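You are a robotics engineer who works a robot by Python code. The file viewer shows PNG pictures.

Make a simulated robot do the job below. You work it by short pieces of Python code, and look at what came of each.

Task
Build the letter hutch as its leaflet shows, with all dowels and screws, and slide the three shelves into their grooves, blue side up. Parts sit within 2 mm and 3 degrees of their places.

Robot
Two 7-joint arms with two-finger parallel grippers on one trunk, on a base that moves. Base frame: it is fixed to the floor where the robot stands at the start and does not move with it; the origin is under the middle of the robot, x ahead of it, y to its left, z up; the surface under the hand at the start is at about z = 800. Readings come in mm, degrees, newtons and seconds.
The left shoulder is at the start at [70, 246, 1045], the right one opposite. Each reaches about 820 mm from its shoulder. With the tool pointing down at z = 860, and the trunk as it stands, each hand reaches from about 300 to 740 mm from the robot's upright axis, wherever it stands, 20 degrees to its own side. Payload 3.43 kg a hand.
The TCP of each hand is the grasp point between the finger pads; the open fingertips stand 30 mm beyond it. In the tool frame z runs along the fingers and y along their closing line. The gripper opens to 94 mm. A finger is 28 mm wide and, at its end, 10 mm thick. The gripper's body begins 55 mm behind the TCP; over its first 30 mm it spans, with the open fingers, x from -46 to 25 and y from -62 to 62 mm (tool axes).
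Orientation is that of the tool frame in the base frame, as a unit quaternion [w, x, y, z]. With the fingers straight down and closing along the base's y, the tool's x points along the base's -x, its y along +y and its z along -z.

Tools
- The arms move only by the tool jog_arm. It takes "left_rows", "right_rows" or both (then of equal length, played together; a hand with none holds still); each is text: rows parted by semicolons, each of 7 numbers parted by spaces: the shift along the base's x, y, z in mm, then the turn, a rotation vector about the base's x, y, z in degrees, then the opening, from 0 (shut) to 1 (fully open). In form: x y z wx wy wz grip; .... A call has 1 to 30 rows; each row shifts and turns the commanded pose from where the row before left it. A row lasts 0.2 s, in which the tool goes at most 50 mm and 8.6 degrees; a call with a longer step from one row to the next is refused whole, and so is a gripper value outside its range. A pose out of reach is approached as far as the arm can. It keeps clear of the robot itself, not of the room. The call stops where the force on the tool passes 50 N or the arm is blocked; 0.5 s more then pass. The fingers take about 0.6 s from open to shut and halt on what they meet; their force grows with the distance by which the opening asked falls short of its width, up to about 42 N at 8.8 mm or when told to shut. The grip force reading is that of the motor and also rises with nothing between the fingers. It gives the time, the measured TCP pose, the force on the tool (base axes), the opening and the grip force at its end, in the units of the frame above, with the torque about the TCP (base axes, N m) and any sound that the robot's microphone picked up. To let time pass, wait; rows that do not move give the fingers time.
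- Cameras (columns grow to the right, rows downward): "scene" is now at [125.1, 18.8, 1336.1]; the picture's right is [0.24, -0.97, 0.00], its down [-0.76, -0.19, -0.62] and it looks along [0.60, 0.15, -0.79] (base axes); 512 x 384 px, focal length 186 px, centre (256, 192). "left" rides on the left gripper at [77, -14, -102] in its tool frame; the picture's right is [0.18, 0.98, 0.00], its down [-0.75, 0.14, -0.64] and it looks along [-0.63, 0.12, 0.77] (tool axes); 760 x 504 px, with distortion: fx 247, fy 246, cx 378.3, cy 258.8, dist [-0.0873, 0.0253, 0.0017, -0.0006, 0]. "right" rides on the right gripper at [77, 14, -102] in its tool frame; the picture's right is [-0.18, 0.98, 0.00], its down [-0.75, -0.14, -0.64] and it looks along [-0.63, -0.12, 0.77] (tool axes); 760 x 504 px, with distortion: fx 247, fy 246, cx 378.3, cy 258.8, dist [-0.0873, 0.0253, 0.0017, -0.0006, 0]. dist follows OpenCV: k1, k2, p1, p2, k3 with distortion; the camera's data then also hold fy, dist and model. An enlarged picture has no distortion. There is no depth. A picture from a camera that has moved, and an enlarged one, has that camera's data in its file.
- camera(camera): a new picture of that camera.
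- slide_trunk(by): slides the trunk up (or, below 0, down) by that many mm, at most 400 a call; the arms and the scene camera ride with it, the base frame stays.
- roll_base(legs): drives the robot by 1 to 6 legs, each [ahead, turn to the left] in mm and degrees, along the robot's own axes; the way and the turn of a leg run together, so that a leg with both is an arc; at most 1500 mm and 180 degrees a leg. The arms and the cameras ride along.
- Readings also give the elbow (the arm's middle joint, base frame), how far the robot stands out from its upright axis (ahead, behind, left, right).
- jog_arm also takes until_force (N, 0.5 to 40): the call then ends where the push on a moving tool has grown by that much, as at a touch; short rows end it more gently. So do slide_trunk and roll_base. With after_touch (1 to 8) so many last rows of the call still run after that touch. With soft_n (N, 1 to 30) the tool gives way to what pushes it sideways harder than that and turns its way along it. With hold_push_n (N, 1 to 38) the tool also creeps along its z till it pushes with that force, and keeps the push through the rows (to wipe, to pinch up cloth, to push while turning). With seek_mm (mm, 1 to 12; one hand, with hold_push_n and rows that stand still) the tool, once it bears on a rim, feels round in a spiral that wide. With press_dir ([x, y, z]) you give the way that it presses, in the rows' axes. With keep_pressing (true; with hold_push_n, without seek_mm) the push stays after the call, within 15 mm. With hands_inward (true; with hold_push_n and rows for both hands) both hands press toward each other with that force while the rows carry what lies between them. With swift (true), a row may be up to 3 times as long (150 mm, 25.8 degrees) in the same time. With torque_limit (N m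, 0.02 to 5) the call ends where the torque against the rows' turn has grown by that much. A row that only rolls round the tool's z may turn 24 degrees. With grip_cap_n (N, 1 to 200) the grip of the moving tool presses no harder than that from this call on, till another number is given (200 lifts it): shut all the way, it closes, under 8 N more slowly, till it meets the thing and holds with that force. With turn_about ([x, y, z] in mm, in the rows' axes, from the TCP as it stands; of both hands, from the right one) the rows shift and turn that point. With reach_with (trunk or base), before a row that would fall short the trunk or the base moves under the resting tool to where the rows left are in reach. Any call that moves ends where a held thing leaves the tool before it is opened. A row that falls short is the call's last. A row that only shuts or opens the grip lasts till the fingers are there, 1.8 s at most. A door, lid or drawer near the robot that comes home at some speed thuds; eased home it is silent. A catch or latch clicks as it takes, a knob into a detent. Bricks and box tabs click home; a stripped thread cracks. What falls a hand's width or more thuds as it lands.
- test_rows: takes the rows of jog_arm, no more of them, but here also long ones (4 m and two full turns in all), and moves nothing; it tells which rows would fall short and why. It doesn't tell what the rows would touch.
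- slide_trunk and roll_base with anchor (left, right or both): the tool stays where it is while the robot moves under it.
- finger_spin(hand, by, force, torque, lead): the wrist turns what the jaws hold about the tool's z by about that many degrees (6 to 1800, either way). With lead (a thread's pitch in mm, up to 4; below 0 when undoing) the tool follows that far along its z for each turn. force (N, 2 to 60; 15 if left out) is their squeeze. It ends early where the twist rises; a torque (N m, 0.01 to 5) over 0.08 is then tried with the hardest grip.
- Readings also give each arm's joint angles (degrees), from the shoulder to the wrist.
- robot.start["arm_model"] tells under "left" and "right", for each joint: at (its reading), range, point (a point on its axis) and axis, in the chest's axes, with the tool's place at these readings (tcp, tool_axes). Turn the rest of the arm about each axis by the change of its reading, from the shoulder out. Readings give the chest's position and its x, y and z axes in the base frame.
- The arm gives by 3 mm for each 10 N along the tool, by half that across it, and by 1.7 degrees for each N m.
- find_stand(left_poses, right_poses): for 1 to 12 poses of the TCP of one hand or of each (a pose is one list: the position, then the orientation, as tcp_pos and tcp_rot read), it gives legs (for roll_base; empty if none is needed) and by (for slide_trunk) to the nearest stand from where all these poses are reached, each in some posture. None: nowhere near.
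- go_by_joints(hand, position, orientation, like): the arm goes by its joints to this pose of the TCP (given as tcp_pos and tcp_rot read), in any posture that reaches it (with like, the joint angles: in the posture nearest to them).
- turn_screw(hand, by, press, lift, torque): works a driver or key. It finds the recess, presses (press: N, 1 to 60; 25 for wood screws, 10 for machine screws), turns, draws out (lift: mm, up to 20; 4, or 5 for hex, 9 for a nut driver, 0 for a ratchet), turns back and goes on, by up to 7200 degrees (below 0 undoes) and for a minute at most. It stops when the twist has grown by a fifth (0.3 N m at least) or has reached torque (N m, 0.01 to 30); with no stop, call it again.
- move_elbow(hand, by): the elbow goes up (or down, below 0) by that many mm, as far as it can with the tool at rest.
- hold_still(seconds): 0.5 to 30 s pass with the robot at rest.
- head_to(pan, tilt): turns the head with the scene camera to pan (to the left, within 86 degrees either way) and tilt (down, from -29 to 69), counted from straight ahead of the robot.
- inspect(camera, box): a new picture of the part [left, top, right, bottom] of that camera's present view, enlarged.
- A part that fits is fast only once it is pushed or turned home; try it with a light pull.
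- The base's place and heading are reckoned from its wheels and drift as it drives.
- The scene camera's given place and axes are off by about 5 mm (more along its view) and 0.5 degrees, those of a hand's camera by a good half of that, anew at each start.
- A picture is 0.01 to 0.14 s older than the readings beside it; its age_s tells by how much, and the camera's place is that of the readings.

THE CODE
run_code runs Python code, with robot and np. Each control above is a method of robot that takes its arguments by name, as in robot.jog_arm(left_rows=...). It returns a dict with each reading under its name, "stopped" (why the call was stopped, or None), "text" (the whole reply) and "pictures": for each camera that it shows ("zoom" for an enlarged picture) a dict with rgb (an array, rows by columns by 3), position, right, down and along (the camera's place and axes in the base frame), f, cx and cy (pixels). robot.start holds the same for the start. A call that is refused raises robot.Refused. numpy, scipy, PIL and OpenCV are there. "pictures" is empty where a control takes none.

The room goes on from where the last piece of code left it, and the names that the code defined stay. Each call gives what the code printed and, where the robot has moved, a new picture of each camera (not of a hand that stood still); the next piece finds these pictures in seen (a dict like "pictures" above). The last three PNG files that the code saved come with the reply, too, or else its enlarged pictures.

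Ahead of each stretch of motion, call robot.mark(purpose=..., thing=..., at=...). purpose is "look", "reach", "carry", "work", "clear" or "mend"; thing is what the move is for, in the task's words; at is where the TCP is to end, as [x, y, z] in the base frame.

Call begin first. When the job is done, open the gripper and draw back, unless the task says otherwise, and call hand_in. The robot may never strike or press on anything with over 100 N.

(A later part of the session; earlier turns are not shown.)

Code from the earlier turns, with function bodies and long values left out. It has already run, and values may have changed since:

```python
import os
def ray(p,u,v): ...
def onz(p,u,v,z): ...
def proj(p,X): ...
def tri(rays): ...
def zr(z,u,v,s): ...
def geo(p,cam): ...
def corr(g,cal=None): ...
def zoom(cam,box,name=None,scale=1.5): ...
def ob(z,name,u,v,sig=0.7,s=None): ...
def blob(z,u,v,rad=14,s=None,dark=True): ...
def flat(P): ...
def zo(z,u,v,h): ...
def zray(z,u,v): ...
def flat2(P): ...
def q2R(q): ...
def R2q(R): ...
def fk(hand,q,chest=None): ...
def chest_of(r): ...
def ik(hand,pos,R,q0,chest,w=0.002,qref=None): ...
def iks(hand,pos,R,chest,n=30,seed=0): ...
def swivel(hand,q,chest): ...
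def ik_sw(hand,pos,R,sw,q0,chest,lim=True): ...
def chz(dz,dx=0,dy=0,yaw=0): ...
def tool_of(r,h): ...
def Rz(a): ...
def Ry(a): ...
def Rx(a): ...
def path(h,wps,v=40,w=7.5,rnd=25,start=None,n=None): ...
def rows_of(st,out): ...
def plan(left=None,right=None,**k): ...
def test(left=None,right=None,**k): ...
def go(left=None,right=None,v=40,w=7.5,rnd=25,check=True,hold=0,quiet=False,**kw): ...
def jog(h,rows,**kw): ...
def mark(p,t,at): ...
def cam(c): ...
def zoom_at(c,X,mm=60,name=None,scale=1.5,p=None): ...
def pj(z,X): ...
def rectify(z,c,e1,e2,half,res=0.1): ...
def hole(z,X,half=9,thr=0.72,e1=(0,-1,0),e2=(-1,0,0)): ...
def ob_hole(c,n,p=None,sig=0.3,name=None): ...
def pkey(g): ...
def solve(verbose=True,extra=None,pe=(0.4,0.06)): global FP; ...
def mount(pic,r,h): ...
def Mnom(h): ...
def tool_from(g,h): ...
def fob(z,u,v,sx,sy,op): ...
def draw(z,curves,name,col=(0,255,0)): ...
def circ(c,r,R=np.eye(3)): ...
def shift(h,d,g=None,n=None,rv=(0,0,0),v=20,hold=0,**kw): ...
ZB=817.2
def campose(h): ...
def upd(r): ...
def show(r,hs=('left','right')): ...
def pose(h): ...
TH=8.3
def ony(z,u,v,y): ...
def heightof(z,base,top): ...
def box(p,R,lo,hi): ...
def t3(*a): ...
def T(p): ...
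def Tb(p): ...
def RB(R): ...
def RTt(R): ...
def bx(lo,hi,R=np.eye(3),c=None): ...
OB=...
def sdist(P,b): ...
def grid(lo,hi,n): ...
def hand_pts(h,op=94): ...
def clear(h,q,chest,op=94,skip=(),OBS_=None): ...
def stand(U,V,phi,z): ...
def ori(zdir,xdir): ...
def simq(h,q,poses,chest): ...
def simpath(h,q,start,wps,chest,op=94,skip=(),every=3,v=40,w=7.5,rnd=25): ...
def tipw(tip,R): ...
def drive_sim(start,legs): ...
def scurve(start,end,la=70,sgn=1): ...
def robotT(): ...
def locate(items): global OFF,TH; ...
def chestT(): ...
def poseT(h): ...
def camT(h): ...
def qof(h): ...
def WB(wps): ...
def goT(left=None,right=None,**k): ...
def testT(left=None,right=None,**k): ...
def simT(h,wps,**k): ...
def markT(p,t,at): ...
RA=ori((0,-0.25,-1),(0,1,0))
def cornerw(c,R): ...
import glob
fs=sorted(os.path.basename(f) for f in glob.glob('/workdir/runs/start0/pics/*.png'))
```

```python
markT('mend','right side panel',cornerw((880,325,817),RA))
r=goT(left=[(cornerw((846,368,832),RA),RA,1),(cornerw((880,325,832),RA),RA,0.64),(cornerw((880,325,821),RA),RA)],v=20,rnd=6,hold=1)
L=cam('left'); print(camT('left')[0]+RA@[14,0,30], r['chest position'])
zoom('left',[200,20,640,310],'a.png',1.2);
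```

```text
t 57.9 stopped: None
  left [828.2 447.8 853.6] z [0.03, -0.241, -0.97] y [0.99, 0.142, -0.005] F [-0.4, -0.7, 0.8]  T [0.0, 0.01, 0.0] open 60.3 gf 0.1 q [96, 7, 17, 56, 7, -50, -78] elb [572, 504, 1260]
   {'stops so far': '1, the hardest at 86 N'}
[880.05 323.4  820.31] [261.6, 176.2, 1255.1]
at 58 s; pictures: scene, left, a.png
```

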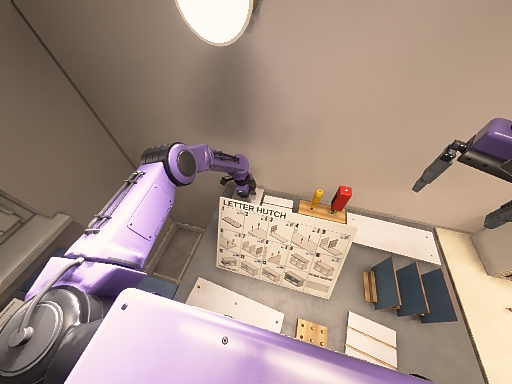

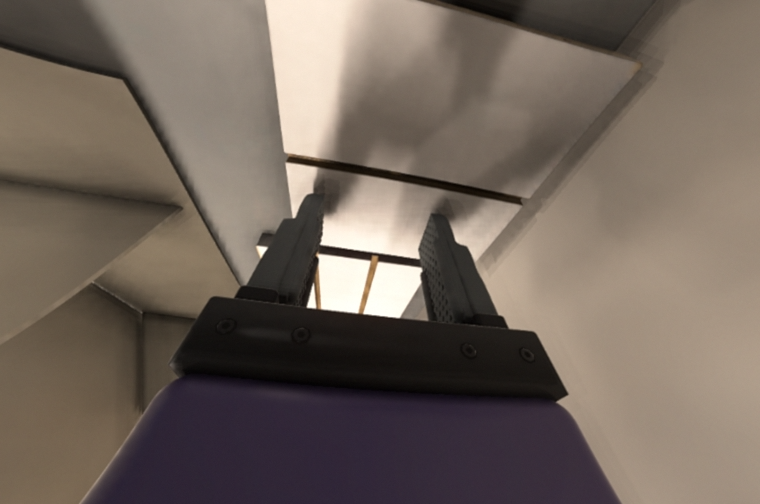

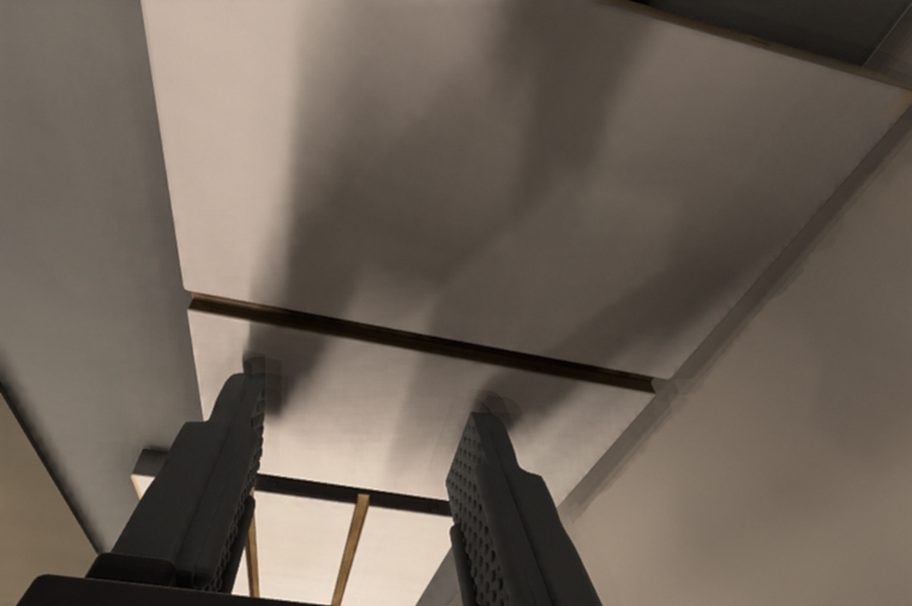

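```python
def dB(d): return Rz(TH)@np.array(d,float)
markT('carry','right side panel',cornerw((840,426,817),RA))
r=shift('left',[0,0,-8],n=4,until_force=3)
p,R=poseT('left'); p0=camT('left')[0]
r=goT(left=[(p+[-40,101,0],R)],v=14,hold_push_n=8,press_dir=[0,0,-1])
L=cam('left'); print(camT('left')[0]+RA@[14,0,30],camT('left')[0]-p0)
```

```text
t 59.1 stopped: None
  left [829.8 447.  847.3] z [0.033, -0.241, -0.97] y [0.99, 0.142, -0.002] F [0.9, 0.8, 2.8]  T [0.03, -0.07, 0.01] open 60.3 gf 0.1 q [95, 7, 18, 55, 7, -50, -79] elb [571, 502, 1252]
   {'stops so far': '1, the hardest at 86 N'}
t 61.5 stopped: None
  left [775.7 541.3 847.2] z [0.036, -0.244, -0.969] y [0.99, 0.142, 0.001] F [1.2, -1.8, 6.8]  T [-0.01, -0.04, -0.03] open 60.3 gf 0.3 q [101, 21, 15, 68, 3, -45, -90] elb [544, 566, 1280]
   {'stops so far': '1, the hardest at 86 N'}
[839.8  423.39 814.08] [-40.01 100.56   0.13]
at 61 s; pictures: scene, left
```

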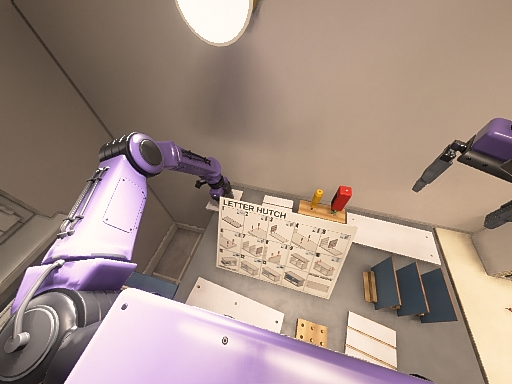

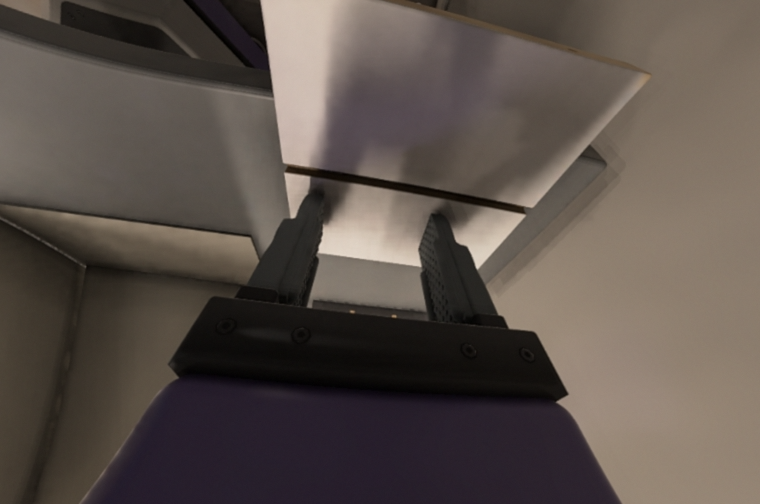

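```python
Z=zoom('left',[200,20,680,330],'a.png',1.5)
for uv in[(284,164),(528,207),(651,75),(250,236),(275,97),(608,165)]: print(uv,T(zo(L,*uv,ZB)),T(zo(L,*uv,804)))
```

```text
(284, 164) [788.85 441.99 817.2 ] [784.07 432.41 804.  ]
(528, 207) [921.58 442.6  817.2 ] [933.39 433.1  804.  ]
(651, 75) [923.71 508.01 817.2 ] [935.78 506.68 804.  ]
(250, 236) [757.96 379.72 817.2 ] [749.32 362.35 804.  ]
(275, 97) [788.75 473.29 817.2 ] [783.96 467.62 804.  ]
(608, 165) [942.   475.49 817.2 ] [956.36 470.09 804.  ]
at 61 s; pictures: a.png
```

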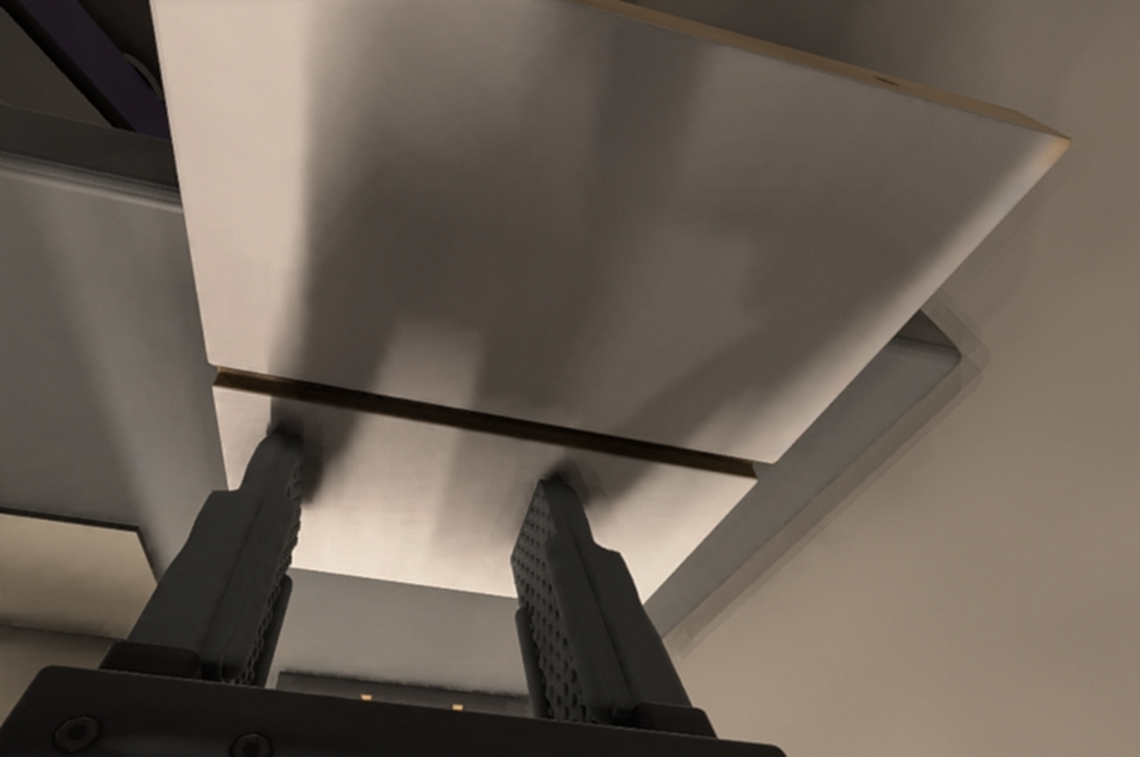

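```python
p,R=poseT('left')
markT('carry','right side panel',p+[-245,4,0])
r=goT(left=[(p+[-25,4,0],R),(p+[-245,4,0],R)],v=18,hold_push_n=8,press_dir=[0,0,-1])
L=cam('left'); print(camT('left')[0]+RA@[14,0,30])
zoom('scene',[150,180,300,300],'a.png',2);
```

```text
t 65.2 stopped: None
  left [532.9 511.6 848.3] z [0.035, -0.241, -0.97] y [0.99, 0.139, 0.001] F [3.0, 0.5, 10.3]  T [0.05, -0.06, -0.03] open 60.5 gf 1.0 q [122, 31, -4, 124, -17, -1, -103] elb [488, 619, 1359]
   {'stops so far': '1, the hardest at 86 N'}
[596.74 428.3  814.87]
at 65 s; pictures: scene, left, a.png
```

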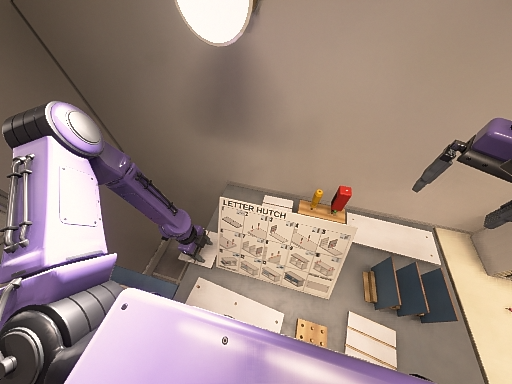

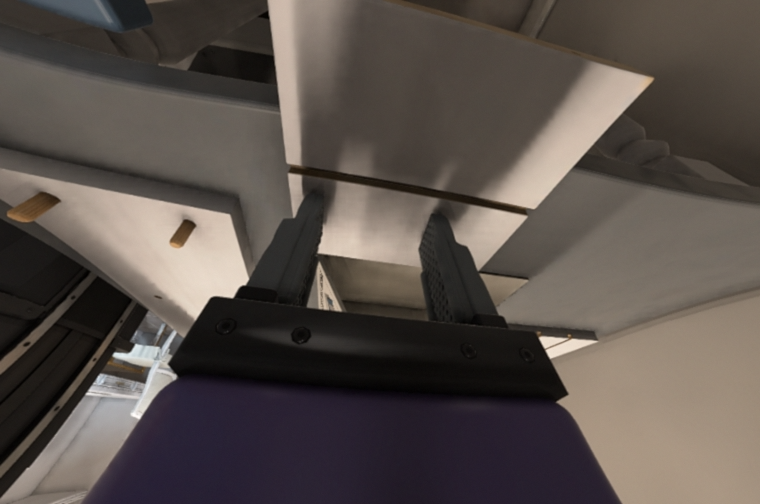

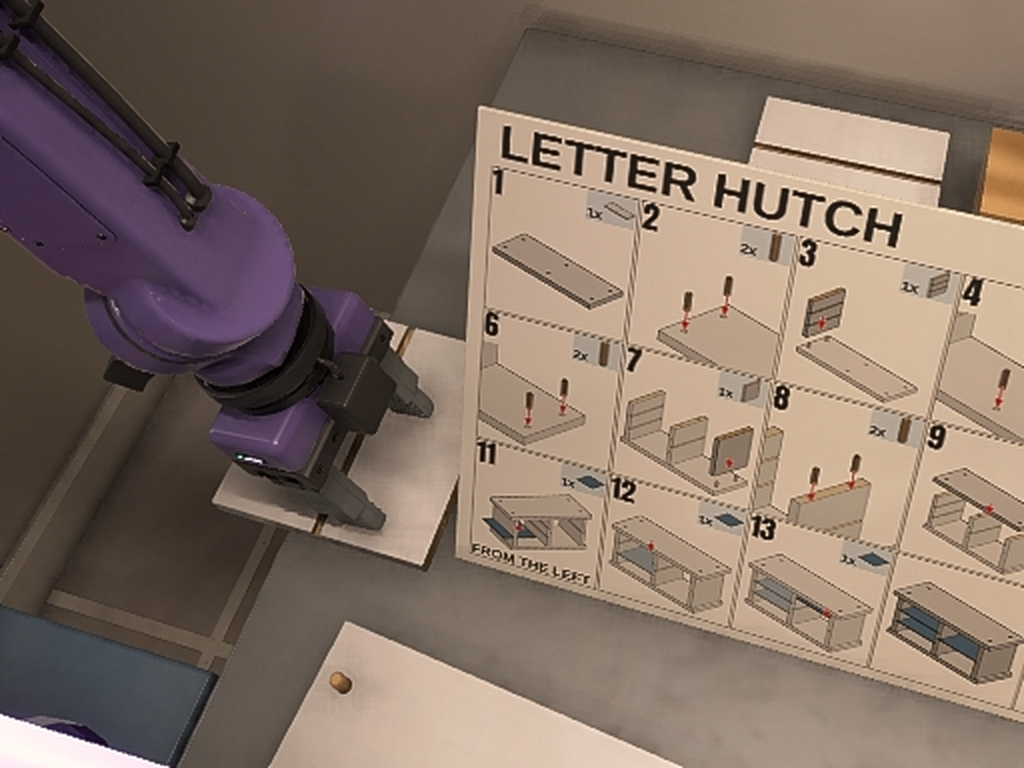

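```python
OB['prop']=bx((640,262,802),(753,268,1000)); OB['prop2']=bx((640,30,802),(753,38,1000))
RV0=ori((0,0,-1),(0,1,0))
cB=np.array([863.6,185.3,0]); offB=np.array([-14,18,0])
def handB(c,a,z=846.5): return (np.r_[(np.array([c[0],c[1],0])+Rz(a)@offB)[:2],z],Rz(a)@RV0)
p,R=poseT('left')
wp=[(p+[0,0,40],R),((760,435,900),RA,0.55),((848,360,900),RV0),(handB(cB,0,885)[0],RV0),(handB(cB,0,853)[0],RV0)]
route=[((858,330),0),((854,385),20),((850,412),45),((846,428),70),((835,440),89.2),((785,443),89.2)]
wp2=[handB(c,a) for c,a in route]
q,st=simT('left',wp+wp2,op=52,rnd=15)
for c,a in route:
    e=np.concatenate([np.linspace(u,v,15) for u,v in[((-70,-70),(70,-70)),((70,-70),(70,70)),((70,70),(-70,70)),((-70,70),(-70,-70))]])
    P=np.c_[e,np.zeros(len(e))]@Rz(a+.8).T+[c[0],c[1],805]; print(c,a,sdist(P,OB['foot']).min().round(),P[:,0].max().round())
print(testT(left=wp+wp2))
```

```text
0 [597. 422. 860.] [ 125   31   -5  126  -16   -2 -102] e0.0 sw16 [(33, 'body', 'leaflet'), (46, 'fing', 'base'), (47, 'fing', 'table')]
3 [681. 429. 894.] [128  29  -1 114  -9 -20 -96] e0.0 sw19 [(39, 'body', 'leaflet'), (50, 'wrist', 'leaflet'), (61, 'fing', 'leaflet')]
6 [788. 411. 900.] [119  18   7  92  -2 -34 -85] e0.0 sw16 [(58, 'wrist', 'leaflet'), (59, 'body', 'leaflet'), (62, 'fore', 'leaflet')]
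9 [848. 323. 896.] [112  -3   7  74   2 -44 -67] e0.0 sw6 [(45, 'body', 'prop'), (58, 'body', 'wall'), (62, 'wrist', 'prop')]
12 [850. 209. 883.] [106 -16   9  64   6 -49 -55] e0.0 sw5 [(44, 'body', 'prop'), (51, 'fore', 'leaflet'), (56, 'body', 'wall')]
15 [846. 284. 849.] [103  -8   7  67   3 -42 -64] e0.0 sw5 [(32, 'body', 'prop'), (35, 'fore', 'leaflet'), (39, 'fing', 'table')]
18 [839. 372. 846.] [105   1   4  72   3 -39 -66] e0.0 sw4 [(33, 'fore', 'leaflet'), (36, 'fing', 'table'), (58, 'fing', 'foot')]
21 [831. 405. 846.] [106   2  -1  74  10 -37 -52] e0.0 sw-0 [(36, 'fing', 'table'), (38, 'fore', 'leaflet'), (61, 'fing', 'foot')]
24 [826. 417. 846.] [106   1  -4  76  17 -36 -37] e0.0 sw-4 [(36, 'fing', 'table'), (39, 'fore', 'leaflet'), (60, 'fing', 'foot')]
27 [822. 422. 846.] [106  -1  -8  77  24 -36 -21] e0.0 sw-8 [(36, 'fing', 'table'), (38, 'fore', 'leaflet'), (62, 'fing', 'foot')]
30 [779. 429. 846.] [111  -2  -8  89  28 -28 -15] e0.0 sw-9 [(24, 'fore', 'leaflet'), (36, 'cam', 'leaflet'), (36, 'fing', 'table')]
31 [767. 429. 846.] [112  -1  -8  92  27 -25 -17] e0.0 sw-9 [(21, 'fore', 'leaflet'), (33, 'cam', 'leaflet'), (36, 'fing', 'table')]
worst ((21, 'fore', 'leaflet'), 31)
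(858, 330) 0 35.0 929.0
(854, 385) 20 33.0 944.0
(850, 412) 45 35.0 949.0
(846, 428) 70 25.0 935.0
(835, 440) 89.2 16.0 905.0
(785, 443) 89.2 13.0 855.0
every row is in reach
at 65 s; pictures: scene
```

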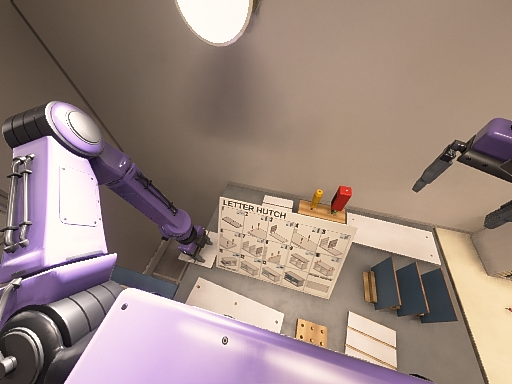

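```python
markT('reach','left side panel',handB(cB,0)[0])
wp=[(p+[0,0,40],R),((760,440,900),RA,0.55),((848,370,900),RV0),(handB(cB,0,885)[0],RV0),(handB(cB,0,858)[0],RV0)]
r=goT(left=wp,v=30,rnd=15,hold=1)
print(camT('left')[0],clear('left',qof('left'),chestT(),52))
Z=zoom('left',[200,20,640,310],'a.png',1.5)
K1=zoom('right',[490,0,760,190],'b.png',1.5)
```

```text
t 69.5 stopped: None
  left [814.  331.2 855.2] z [-0.007, -0.005, -1.0] y [0.989, 0.149, -0.007] F [-0.6, -0.1, -0.3]  T [0.02, -0.01, -0.03] open 51.4 gf 0.1 q [100, -15, 11, 58, 2, -49, -53] elb [577, 395, 1277]
   {'stops so far': '1, the hardest at 86 N'}
[849.27 204.71 853.48] [(33, 'fore', 'leaflet'), (44, 'fing', 'table'), (48, 'body', 'prop')]
at 69 s; pictures: scene, left, a.png, b.png
```

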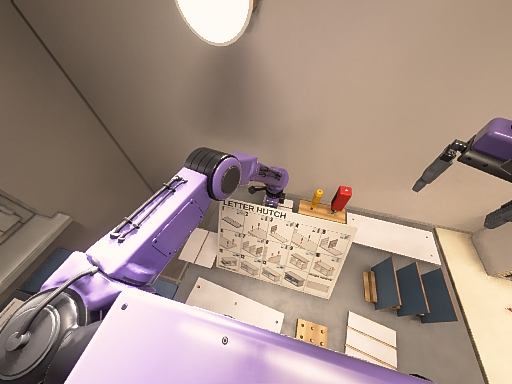

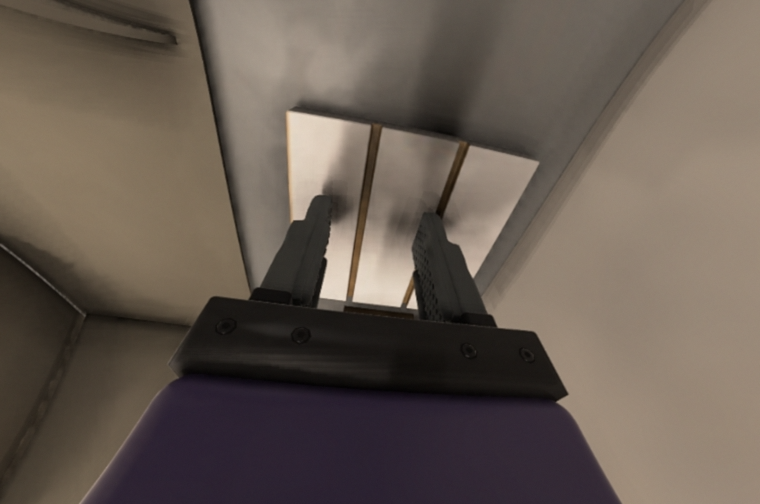

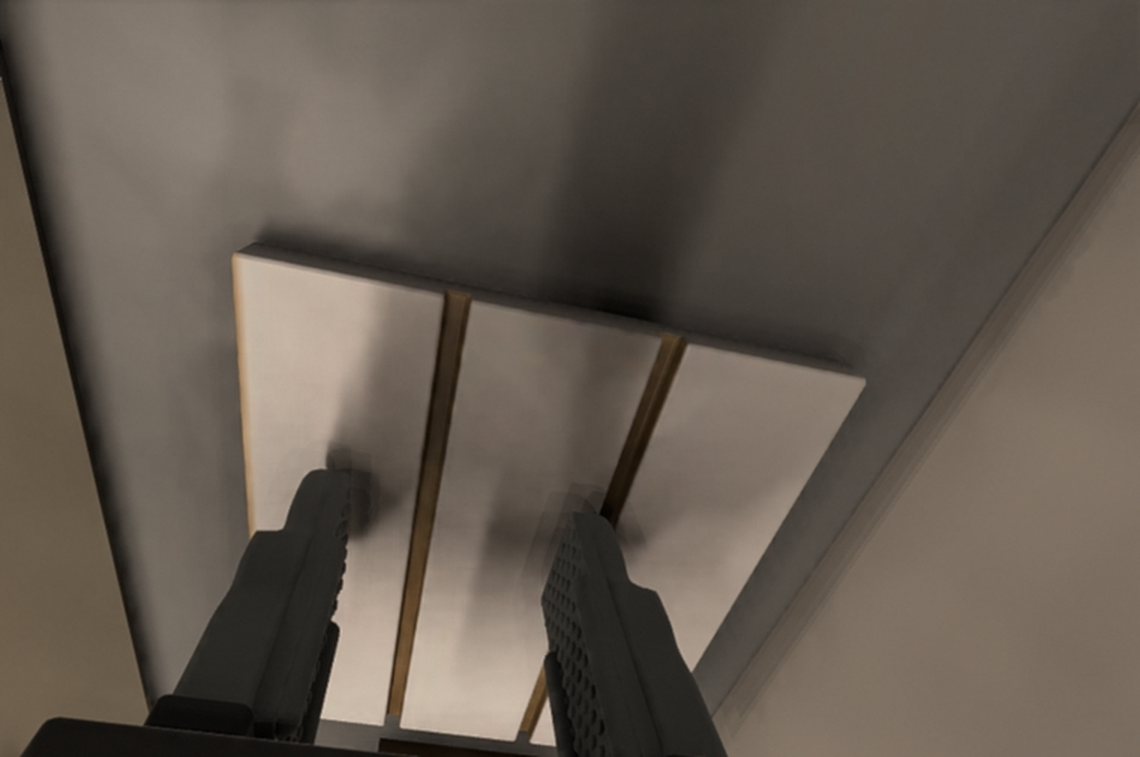

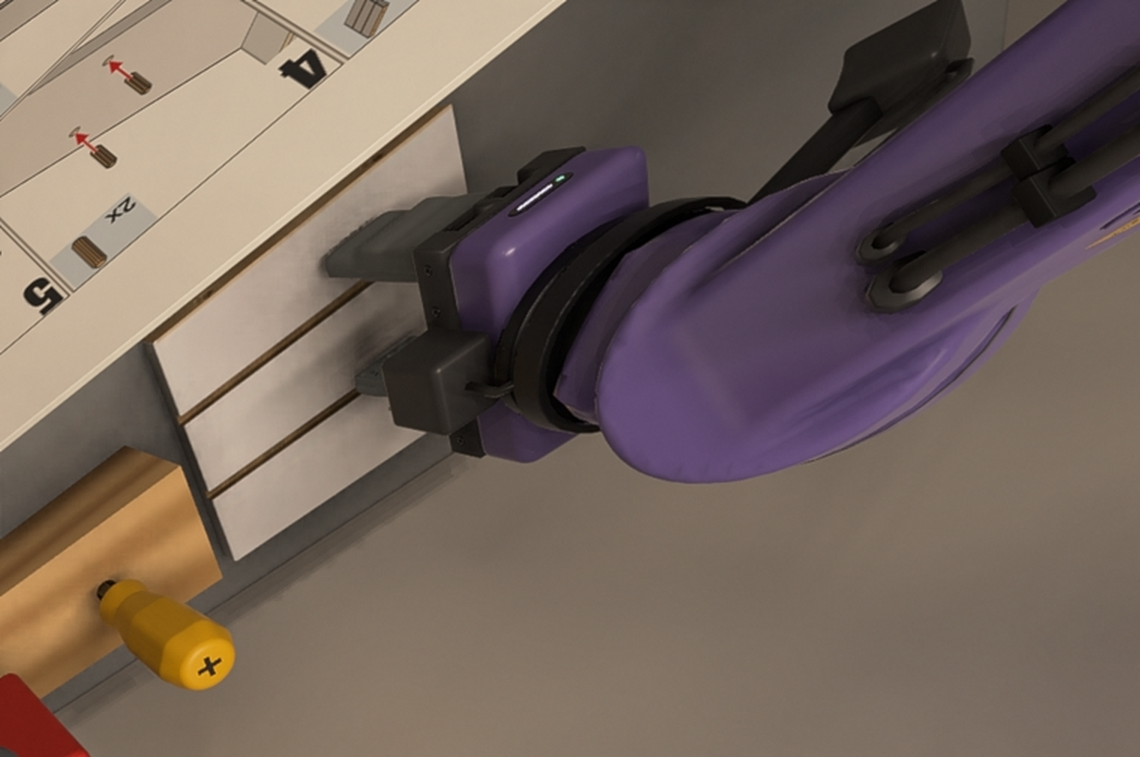

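```python
markT('carry','left side panel',handB((835,440),89.2)[0])
r=shift('left',[0,0,-12],n=6,until_force=3)
p,R=poseT('left'); print(p)
offB=np.r_[(p-cB)[:2],0]; R0B=R
def handB(c,a,z): return (np.r_[(np.array([c[0],c[1],0])+Rz(a)@offB)[:2],z],Rz(a)@RV0)
r=goT(left=[handB(c,a,p[2]) for c,a in route[:-1]],v=18,w=6,rnd=15,hold_push_n=8,press_dir=[0,0,-1])
print(camT('left')[0],clear('left',qof('left'),chestT(),52))
Z=zoom('left',[160,0,640,320],'a.png',1.5)
```

```text
t 71.4 stopped: stopped in row 6 (left hand): the force on the tool changed by as much as was asked; the commanded pose now lies on the row's line, as far along as the tool got
  left [814.  331.7 845.1] z [-0.007, -0.005, -1.0] y [0.989, 0.149, -0.007] F [0.1, -0.6, 0.9]  T [-0.01, 0.0, 0.02] open 51.4 gf 0.0 q [98, -15, 10, 56, 1, -49, -53] elb [577, 398, 1264]
   {'stops so far': '1, the hardest at 86 N'}
[848.96 203.87 845.38]
t 76.8 stopped: None
  left [750.1 546.7 844.3] z [0.008, 0.001, -1.0] y [-0.128, 0.992, -0.001] F [-0.5, 1.2, 8.6]  T [-0.04, 0.03, -0.08] open 51.3 gf 0.0 q [107, 0, -7, 78, 23, -34, -7] elb [571, 479, 1312]
   {'stops so far': '1, the hardest at 86 N'}
[815.44 426.43 844.3 ] [(35, 'fing', 'table'), (37, 'fore', 'leaflet'), (56, 'cam', 'leaflet')]
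at 77 s; pictures: scene, left, a.png
```

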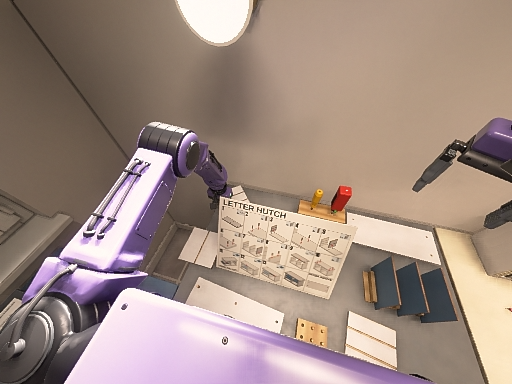

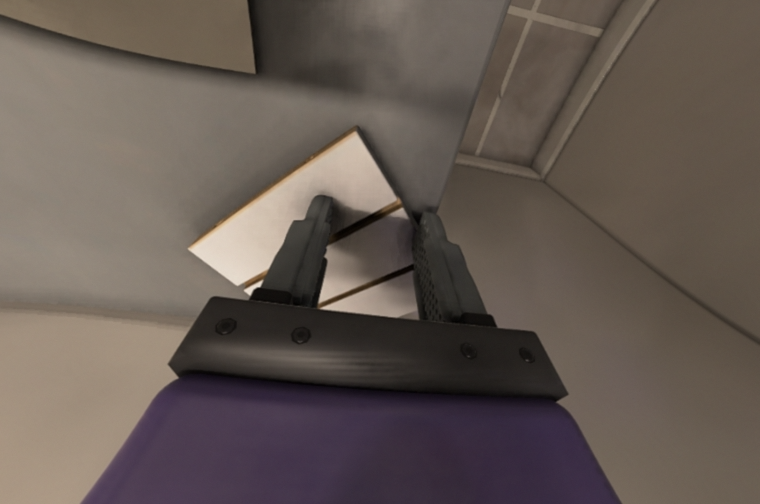

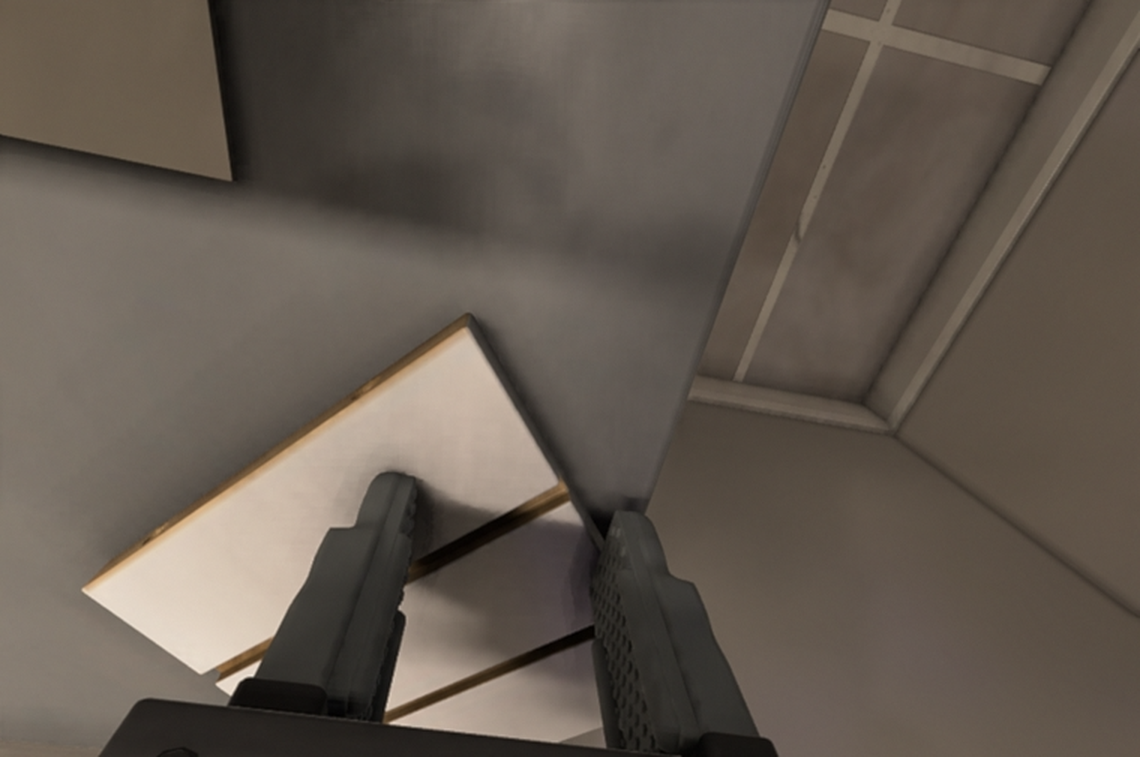

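```python
for zz in (814.5,):
    a=T(zo(Z,466,327,zz)); b=T(zo(Z,82,590,zz)); c=T(zo(Z,558,484,zz)); d=T(zo(Z,201,675,zz))
    print(a,b,np.linalg.norm(a-b),c,d,np.linalg.norm(a-c))
e=(a-b)/np.linalg.norm(a-b); n=np.array([e[1],-e[0],0]); cB=(a+b)/2+69.2*n; aB=np.degrees(np.arctan2(n[1],n[0])); print(cB,aB)
print([ (cB+Rz(aB)@[x,y,0]).round() for x,y in((69,70),(69,-70))])
print(T(zo(Z,232,181,804)),T(zo(Z,690,390,800)))
```

```text
[764.75 408.87 814.5 ] [855.38 302.43 814.5 ] 139.7908640460399 [797.52 436.37 814.5 ] [888.61 329.98 814.5 ] 42.77288477056496
[862.75 400.51 814.5 ] 40.4123197173026
[array([870., 499., 814.]), array([961., 392., 814.])]
[748.6  359.25 804.  ] [773.13 466.65 800.  ]
at 77 s; pictures: none, as the robot has not moved
```

```python
def RG(a,t=20): return Rz(a-90)@ori((0,-np.sin(np.radians(t)),-np.cos(np.radians(t))),(0,-1,0))
def handG(c,a,z,g=None): 
    R=RG(a); cor=np.r_[(np.array([c[0],c[1],0])+Rz(a)@[-23.8,0,0])[:2],z]; return (cor-R@[-13.5,0,29.5],R,g)
p,R=poseT('left')
wp=[(p+[0,0,22],R),handG(cB,aB,835,1),handG(cB,aB,822)]
route=[((845,421),65),((825,441),90),((785,444),90)]
wp2=[handG(c,a,813) for c,a in route]
q,st=simT('left',wp+wp2,rnd=10,every=2)
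print(testT(left=wp+wp2))
markT('reach','left side panel',handG(cB,aB,813)[0])
r=goT(left=wp,v=25,rnd=10,hold=1)
Z=zoom('left',[200,60,600,330],None,1.5)
p,R=camT('left'); print(p+R@[-13.5,0,29.5])
draw(Z,[np.array([Tb(np.r_[cB[:2],814.5]+Rz(aB)@[x,y,0]) for y in(-70,70)]) for x in(-69.2,-27,-20.6)]+[np.array([Tb(p+R@[-13.5,y,29.5]+[0,0,-dz]) for dz in(0,(p+R@[-13.5,0,29.5])[2]-814.5)]) for y in(-48,48)],'a.png')
```

```text
0 [816. 426. 856.] [109   0  -7  80  23 -34  -7] e0.0 sw-8 [(43, 'fore', 'leaflet'), (46, 'fing', 'table'), (51, 'cam', 'leaflet')]
2 [822. 416. 867.] [108  -2  -8  75  28 -45   6] e0.0 sw-9 [(54, 'cam', 'leaflet'), (54, 'fing', 'table'), (54, 'fore', 'leaflet')]
4 [831. 402. 867.] [104  -1  -8  65  34 -58  22] e0.0 sw-9 [(52, 'fing', 'table'), (54, 'fore', 'wall'), (54, 'wrist', 'wall')]
6 [839. 389. 867.] [ 99   0  -7  56  39 -70  39] e0.0 sw-7 [(32, 'fore', 'wall'), (32, 'wrist', 'wall'), (46, 'body', 'wall')]
8 [841. 387. 852.] [ 95   2  -6  51  42 -72  48] e0.0 sw-7 [(31, 'fore', 'wall'), (31, 'wrist', 'wall'), (38, 'fing', 'table')]
10 [835. 395. 847.] [ 97   3  -7  58  46 -65  53] e0.0 sw-7 [(33, 'fing', 'table'), (48, 'body', 'wall'), (49, 'fore', 'wall')]
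12 [830. 404. 845.] [100   5  -8  64  49 -58  57] e0.0 sw-7 [(31, 'fing', 'table'), (59, 'fing', 'foot'), (61, 'body', 'wall')]
14 [825. 414. 845.] [103   6  -8  71  53 -50  61] e0.0 sw-7 [(31, 'fing', 'table'), (54, 'fing', 'foot'), (68, 'fore', 'leaflet')]
16 [785. 418. 845.] [108   8  -7  83  54 -43  53] e0.0 sw-5 [(31, 'fing', 'table'), (55, 'fing', 'foot'), (67, 'fore', 'leaflet')]
worst ((24, 'fore', 'wall'), 7)
every row is in reach
t 79.2 stopped: None
  left [783.1 508.  850.7] z [-0.236, -0.261, -0.936] y [-0.751, 0.66, 0.006] F [-0.3, 0.2, -0.7]  T [-0.01, 0.01, -0.04] open 93.9 gf 0.1 q [93, 1, -6, 47, 41, -76, 47] elb [576, 487, 1244]
   {'stops so far': '1, the hardest at 86 N'}
[843.94 385.79 819.12]
at 79 s; pictures: scene, left, a.png
```

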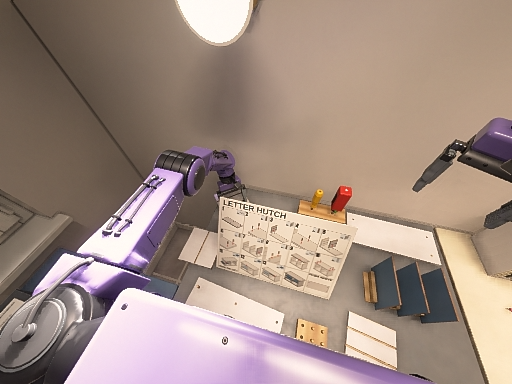

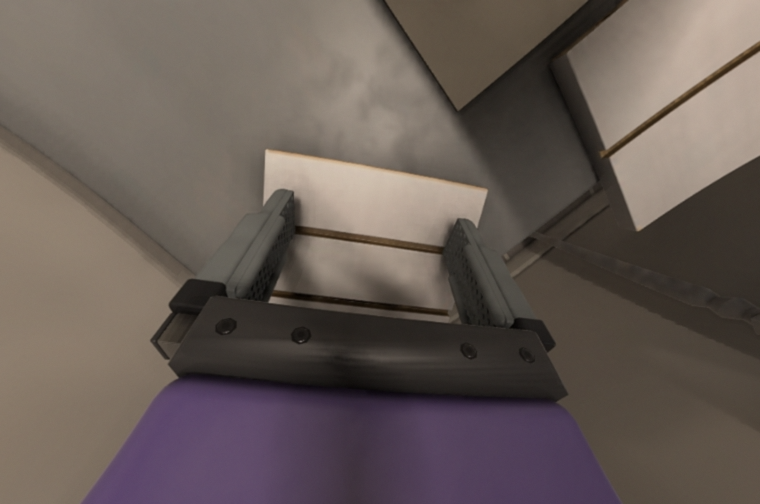

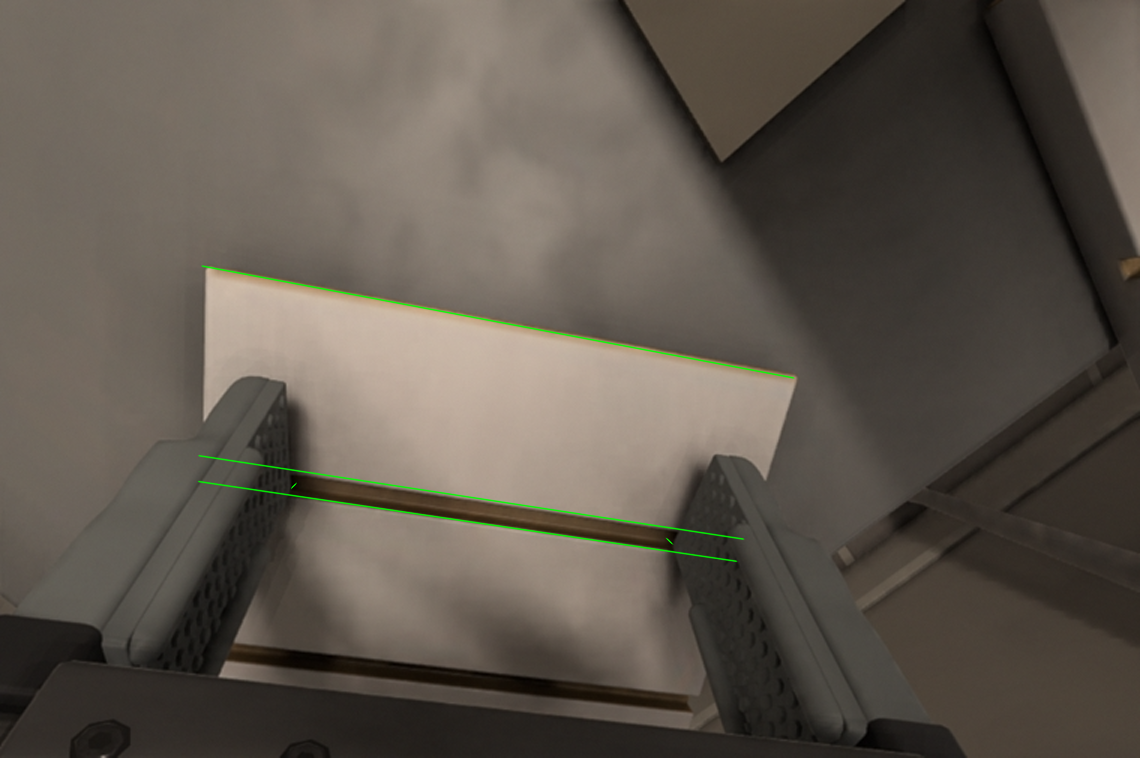

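```python
markT('carry','left side panel',handG((785,444),90,813)[0])
r=shift('left',dB(Rz(aB)@[1.6,0,0])+[0,0,-2],n=1)
r=shift('left',[0,0,-10],n=5,until_force=3)
p,R=poseT('left'); zc=(p+R@[-13.5,0,29.5])[2]; print(p+R@[-13.5,0,29.5])
r=goT(left=[handG(c,a,zc) for c,a in route],v=12,w=5,rnd=10,hold_push_n=9,press_dir=[0,0,-1])
Z=zoom('left',[160,40,640,350],'a.png',1.5)
p,R=camT('left'); print(p+R@[-13.5,0,29.5])
```

```text
t 79.8 stopped: None
  left [783.8 509.6 850. ] z [-0.233, -0.262, -0.937] y [-0.753, 0.658, 0.004] F [0.4, 0.4, 0.4]  T [0.0, 0.0, -0.04] open 93.9 gf 0.1 q [92, 1, -6, 46, 41, -76, 47] elb [572, 488, 1234]
   {'stops so far': '1, the hardest at 86 N'}
t 81.0 stopped: stopped in row 4 (left hand): the force on the tool changed by as much as was asked; the commanded pose now lies on the row's line, as far along as the tool got
  left [784.5 510.3 846.4] z [-0.233, -0.263, -0.936] y [-0.753, 0.658, 0.002] F [0.2, 0.5, 0.8]  T [0.0, 0.0, 0.05] open 93.9 gf 0.1 q [91, 2, -6, 45, 41, -76, 47] elb [572, 485, 1234]
   {'stops so far': '1, the hardest at 86 N'}
[846.5  386.34 814.23]
t 84.5 stopped: None
  left [721.8 533.3 847.1] z [0.039, -0.334, -0.942] y [-0.99, -0.137, 0.008] F [2.2, 0.0, 10.1]  T [-0.05, 0.32, 0.0] open 93.8 gf 0.0 q [108, 9, -6, 82, 51, -43, 55] elb [559, 523, 1315]
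   {'stops so far': '1, the hardest at 86 N'}
[786.02 419.52 813.48]
at 84 s; pictures: scene, left, a.png
```

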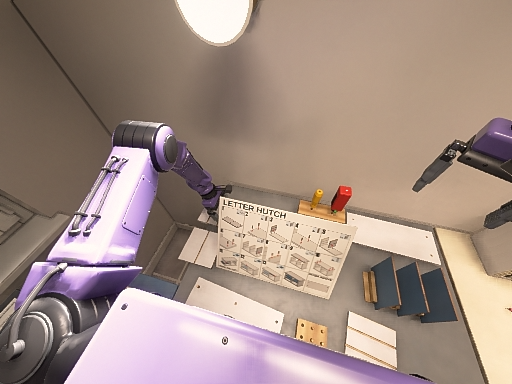

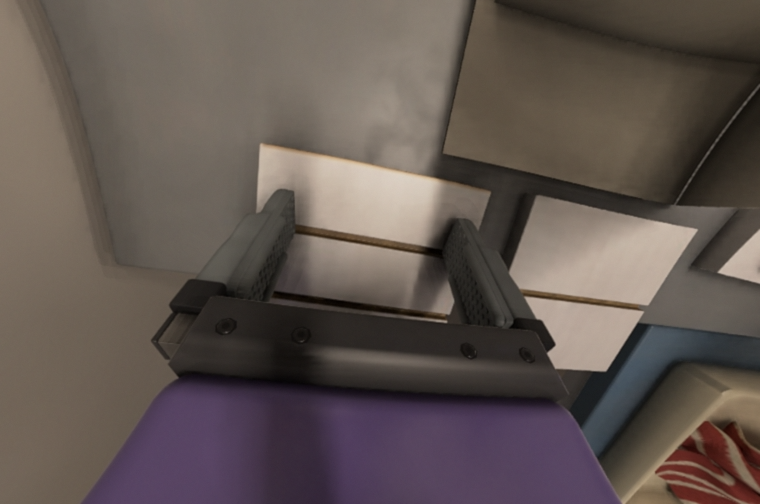

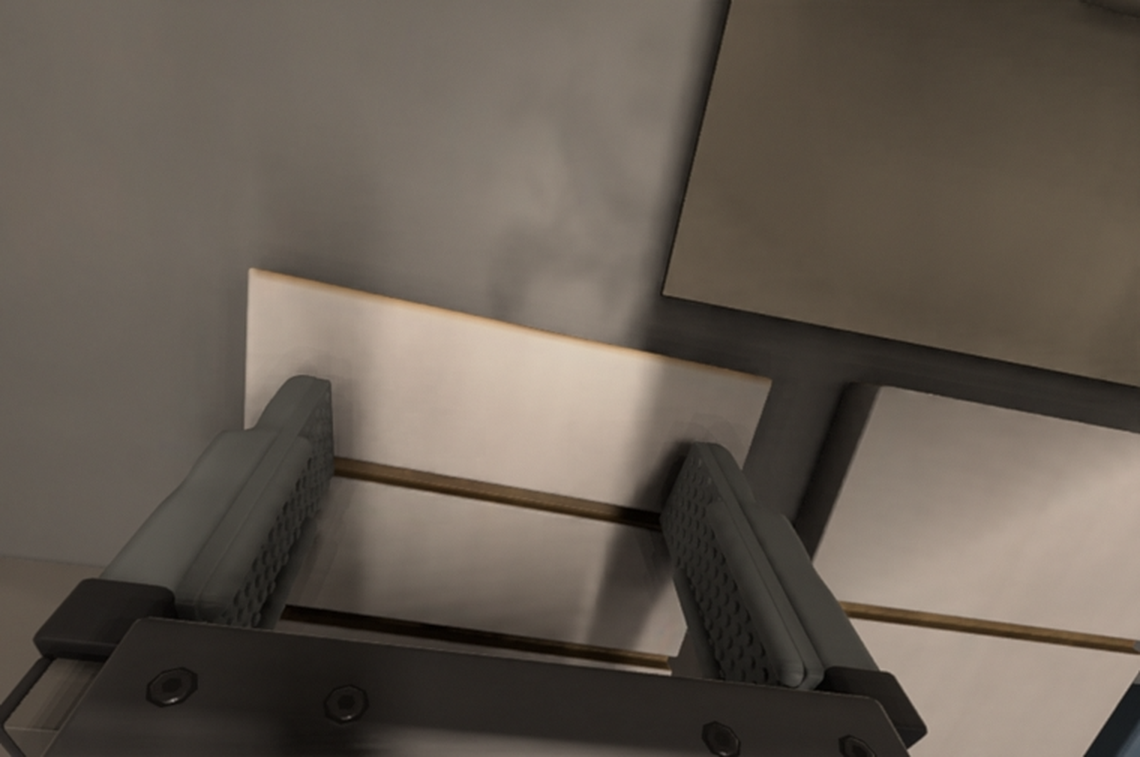

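```python
a=T(zo(Z,250,268,814.5)); b=T(zo(Z,772,380,814.5)); print(a,b,np.linalg.norm(a-b))
e=(a-b)/np.linalg.norm(a-b); n=np.array([-e[1],e[0],0]); cB=(a+b)/2+69.2*n; aB=np.degrees(np.arctan2(n[1],n[0])); print(cB,aB)
print('A',T(zo(Z,879,387,815)),T(zo(Z,845,603,815)),'foot',T(zo(Z,664,294,804)))
Rg=ori(-n,-e); pg=np.r_[(cB+n*(69.2-6))[:2],807.5]
p,R=poseT('left'); c=chestT()
for zc in (1100,1130):
    print('chest',zc)
    chs=(np.r_[c[0][:2],zc],c[1])
    q,st=simpath('left',qof('left'),(p,R,1),[(p+[0,0,40],R),((775,520,900),ori((0,-0.7,-0.7),(-1,0,0)),0.45)],c,every=4)
    q,e_=ik('left',st[0],st[1],q,chs,w=0.02); print(q,e_)
    simpath('left',q,st,[(pg+n*60+[0,0,20],Rg),(pg+n*50,Rg),(pg,Rg)],chs,op=42,every=2)
```

```text
[856.5  371.21 814.5 ] [717.09 375.05 814.5 ] 139.4669173128016
[788.7  442.31 814.5 ] 88.42092813216796
A [685.73 371.78 815.  ] [668.85 438.92 815.  ] foot [749.95 357.91 804.  ]
chest 1100
0 [786. 417. 859.] [110   9  -7  84  51 -43  55] e0.0 sw-4 [(45, 'fing', 'table'), (65, 'fing', 'foot'), (71, 'fore', 'leaflet')]
4 [783. 444. 890.] [116  21  -4  88  46 -44  28] e0.0 sw6 [(62, 'fing', 'table'), (63, 'cam', 'leaflet'), (109, 'fing', 'foot')]
8 [780. 477. 894.] [114  34   1  82  39 -52   1] e0.0 sw16 [(69, 'fing', 'table'), (94, 'cam', 'leaflet'), (131, 'body', 'table')]
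12 [776. 510. 899.] [107  43   9  70  36 -70 -20] e0.0 sw22 [(91, 'fing', 'table'), (144, 'wrist', 'wall'), (145, 'body', 'wall')]
14 [775. 520. 900.] [103  44  12  66  36 -76 -25] e0.0 sw23 [(99, 'fing', 'table'), (141, 'fore', 'wall'), (141, 'wrist', 'wall')]
worst ((45, 'fing', 'table'), 0)
[134.98  44.06  -1.89  80.33  34.48 -83.52 -11.84] 0.007737627833495655
0 [776. 522. 897.] [133  45   0  78  36 -86 -12] e0.0 sw29 [(96, 'fing', 'table'), (140, 'fore', 'wall'), (140, 'wrist', 'wall')]
2 [781. 535. 875.] [ 116   50   10   65   48 -102  -10] e0.0 sw31 [(87, 'fing', 'table'), (133, 'fore', 'wall'), (133, 'wrist', 'wall')]
4 [786. 550. 853.] [  92   49   27   43   69 -127    2] e0.0 sw31 [(84, 'fing', 'table'), (126, 'fore', 'wall'), (126, 'wrist', 'wall')]
6 [791. 562. 828.] [  62   41   75   12   84 -164   41] e12.6 sw57 [(82, 'fing', 'table'), (133, 'wrist', 'wall'), (134, 'fore', 'wall')]
7 [792. 547. 812.] [  59   39   78   11   82 -162   38] e14.1 sw-53 [(66, 'fing', 'table'), (122, 'upper', 'base'), (124, 'upper', 'table')]
8 [791. 517. 808.] [  59   36   78   11   81 -161   37] e2.9 sw-65 [(40, 'fing', 'table'), (103, 'body', 'table'), (111, 'fore', 'table')]
9 [790. 505. 808.] [  61   40   72   20   73 -148   24] e0.1 sw56 [(29, 'fing', 'table'), (92, 'body', 'table'), (120, 'fore', 'wall')]
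worst ((29, 'fing', 'table'), 9)
chest 1130
0 [786. 417. 859.] [110   9  -7  84  51 -43  55] e0.0 sw-4 [(45, 'fing', 'table'), (65, 'fing', 'foot'), (71, 'fore', 'leaflet')]
4 [783. 444. 890.] [116  21  -4  88  46 -44  28] e0.0 sw6 [(62, 'fing', 'table'), (63, 'cam', 'leaflet'), (109, 'fing', 'foot')]
8 [780. 477. 894.] [114  34   1  82  39 -52   1] e0.0 sw16 [(69, 'fing', 'table'), (94, 'cam', 'leaflet'), (131, 'body', 'table')]
12 [776. 510. 899.] [107  43   9  70  36 -70 -20] e0.0 sw22 [(91, 'fing', 'table'), (144, 'wrist', 'wall'), (145, 'body', 'wall')]
14 [775. 520. 900.] [103  44  12  66  36 -76 -25] e0.0 sw23 [(99, 'fing', 'table'), (141, 'fore', 'wall'), (141, 'wrist', 'wall')]
worst ((45, 'fing', 'table'), 0)
[129.75  44.9    0.36  78.8   33.79 -81.13 -14.76] 0.007081388179912277
0 [776. 522. 897.] [127  46   2  77  35 -84 -15] e0.0 sw28 [(96, 'fing', 'table'), (140, 'fore', 'wall'), (140, 'wrist', 'wall')]
2 [781. 535. 875.] [ 110   50   14   61   49 -101  -12] e0.0 sw29 [(87, 'fing', 'table'), (133, 'fore', 'wall'), (133, 'wrist', 'wall')]
4 [786. 550. 853.] [  83   47   32   36   72 -130    3] e0.0 sw29 [(84, 'fing', 'table'), (126, 'fore', 'wall'), (126, 'wrist', 'wall')]
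5 [789. 557. 842.] [  65   40   53   11   90 -156   29] e5.9 sw32 [(84, 'fing', 'table'), (130, 'fore', 'wall'), (130, 'wrist', 'wall')]
6 [791. 562. 828.] [  61   40   61   11   90 -157   31] e21.9 sw-40 [(78, 'fing', 'table'), (141, 'body', 'table'), (142, 'wrist', 'wall')]
7 [792. 547. 812.] [  58   38   64   11   86 -154   27] e24.2 sw-59 [(62, 'fing', 'table'), (124, 'body', 'table'), (138, 'fore', 'table')]
8 [791. 517. 808.] [  57   36   67   11   83 -153   26] e13.4 sw-50 [(37, 'fing', 'table'), (99, 'body', 'table'), (122, 'fore', 'table')]
9 [790. 505. 808.] [  57   35   69   11   82 -153   26] e9.0 sw-41 [(27, 'fing', 'table'), (90, 'body', 'table'), (116, 'fore', 'table')]
worst ((27, 'fing', 'table'), 9)
at 84 s; pictures: none, as the robot has not moved
```

```python
OB['A']=bx((545,371,802),(687,513,818))
SK=22
Rg=Rz(SK)@ori(-n,-e); zg_=Rg[:,2]
pg=np.r_[(cB+n*(69.2-33))[:2],807.5]-30*zg_; print(pg,zg_)
chs=(np.r_[c[0][:2],1095],c[1])
Rm=Rz(SK)@ori((0,-0.6,-0.8),(-1,0,0))
q,st=simpath('left',qof('left'),(p,R,1),[(p+[0,0,40],R),((770,520,900),Rm,0.45)],c,every=4)
q,e_=ik('left',st[0],st[1],q,chs,w=0.02); print(q,e_)
simpath('left',q,st,[(pg-zg_*52+[0,0,25],Rg),(pg-zg_*48,Rg),(pg,Rg)],chs,op=42,every=2,rnd=10);
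print(clear('right',qof('right'),chs))
```

```text
[779.23 506.61 807.5 ] [ 0.35 -0.94  0.  ]
0 [786. 417. 858.] [110   9  -7  84  51 -43  55] e0.0 sw-4 [(43, 'fing', 'table'), (47, 'fing', 'A'), (63, 'fing', 'foot')]
4 [781. 448. 890.] [118  20  -5  91  45 -38  28] e0.0 sw5 [(57, 'cam', 'leaflet'), (63, 'fing', 'table'), (64, 'fing', 'A')]
8 [775. 488. 896.] [119  36  -1  90  37 -38  -4] e0.0 sw17 [(60, 'fing', 'A'), (75, 'fing', 'table'), (86, 'cam', 'leaflet')]
12 [770. 520. 900.] [118  47   3  86  31 -46 -23] e0.0 sw25 [(79, 'fing', 'A'), (100, 'fing', 'table'), (119, 'body', 'A')]
worst ((43, 'fing', 'table'), 0)
[149.11  38.44 -14.04  97.27  32.42 -57.39  -8.6 ] 0.005829622153158545
0 [770. 521. 897.] [149  41 -14  97  33 -58 -10] e0.0 sw25 [(83, 'fing', 'A'), (96, 'fing', 'table'), (116, 'body', 'A')]
2 [767. 530. 880.] [144  53  -9  91  37 -66 -15] e0.0 sw34 [(73, 'fing', 'A'), (84, 'fing', 'table'), (100, 'body', 'A')]
4 [765. 540. 862.] [131  63   2  83  45 -78 -17] e0.0 sw40 [(69, 'fing', 'A'), (77, 'fing', 'table'), (90, 'body', 'A')]
6 [763. 549. 844.] [108  65  17  72  62 -96 -18] e0.0 sw37 [(70, 'fing', 'A'), (74, 'fing', 'table'), (89, 'body', 'A')]
8 [764. 548. 809.] [  86   59   30   59   79 -111  -16] e0.0 sw31 [(68, 'fing', 'table'), (71, 'fing', 'A'), (83, 'cam', 'A')]
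10 [779. 507. 808.] [  89   57   28   65   77 -103  -22] e0.0 sw32 [(26, 'fing', 'table'), (41, 'cam', 'A'), (62, 'body', 'A')]
worst ((26, 'fing', 'table'), 10)
[(72, 'fing', 'leaflet'), (134, 'body', 'leaflet'), (167, 'fing', 'prop2')]
at 84 s; pictures: none, as the robot has not moved
```

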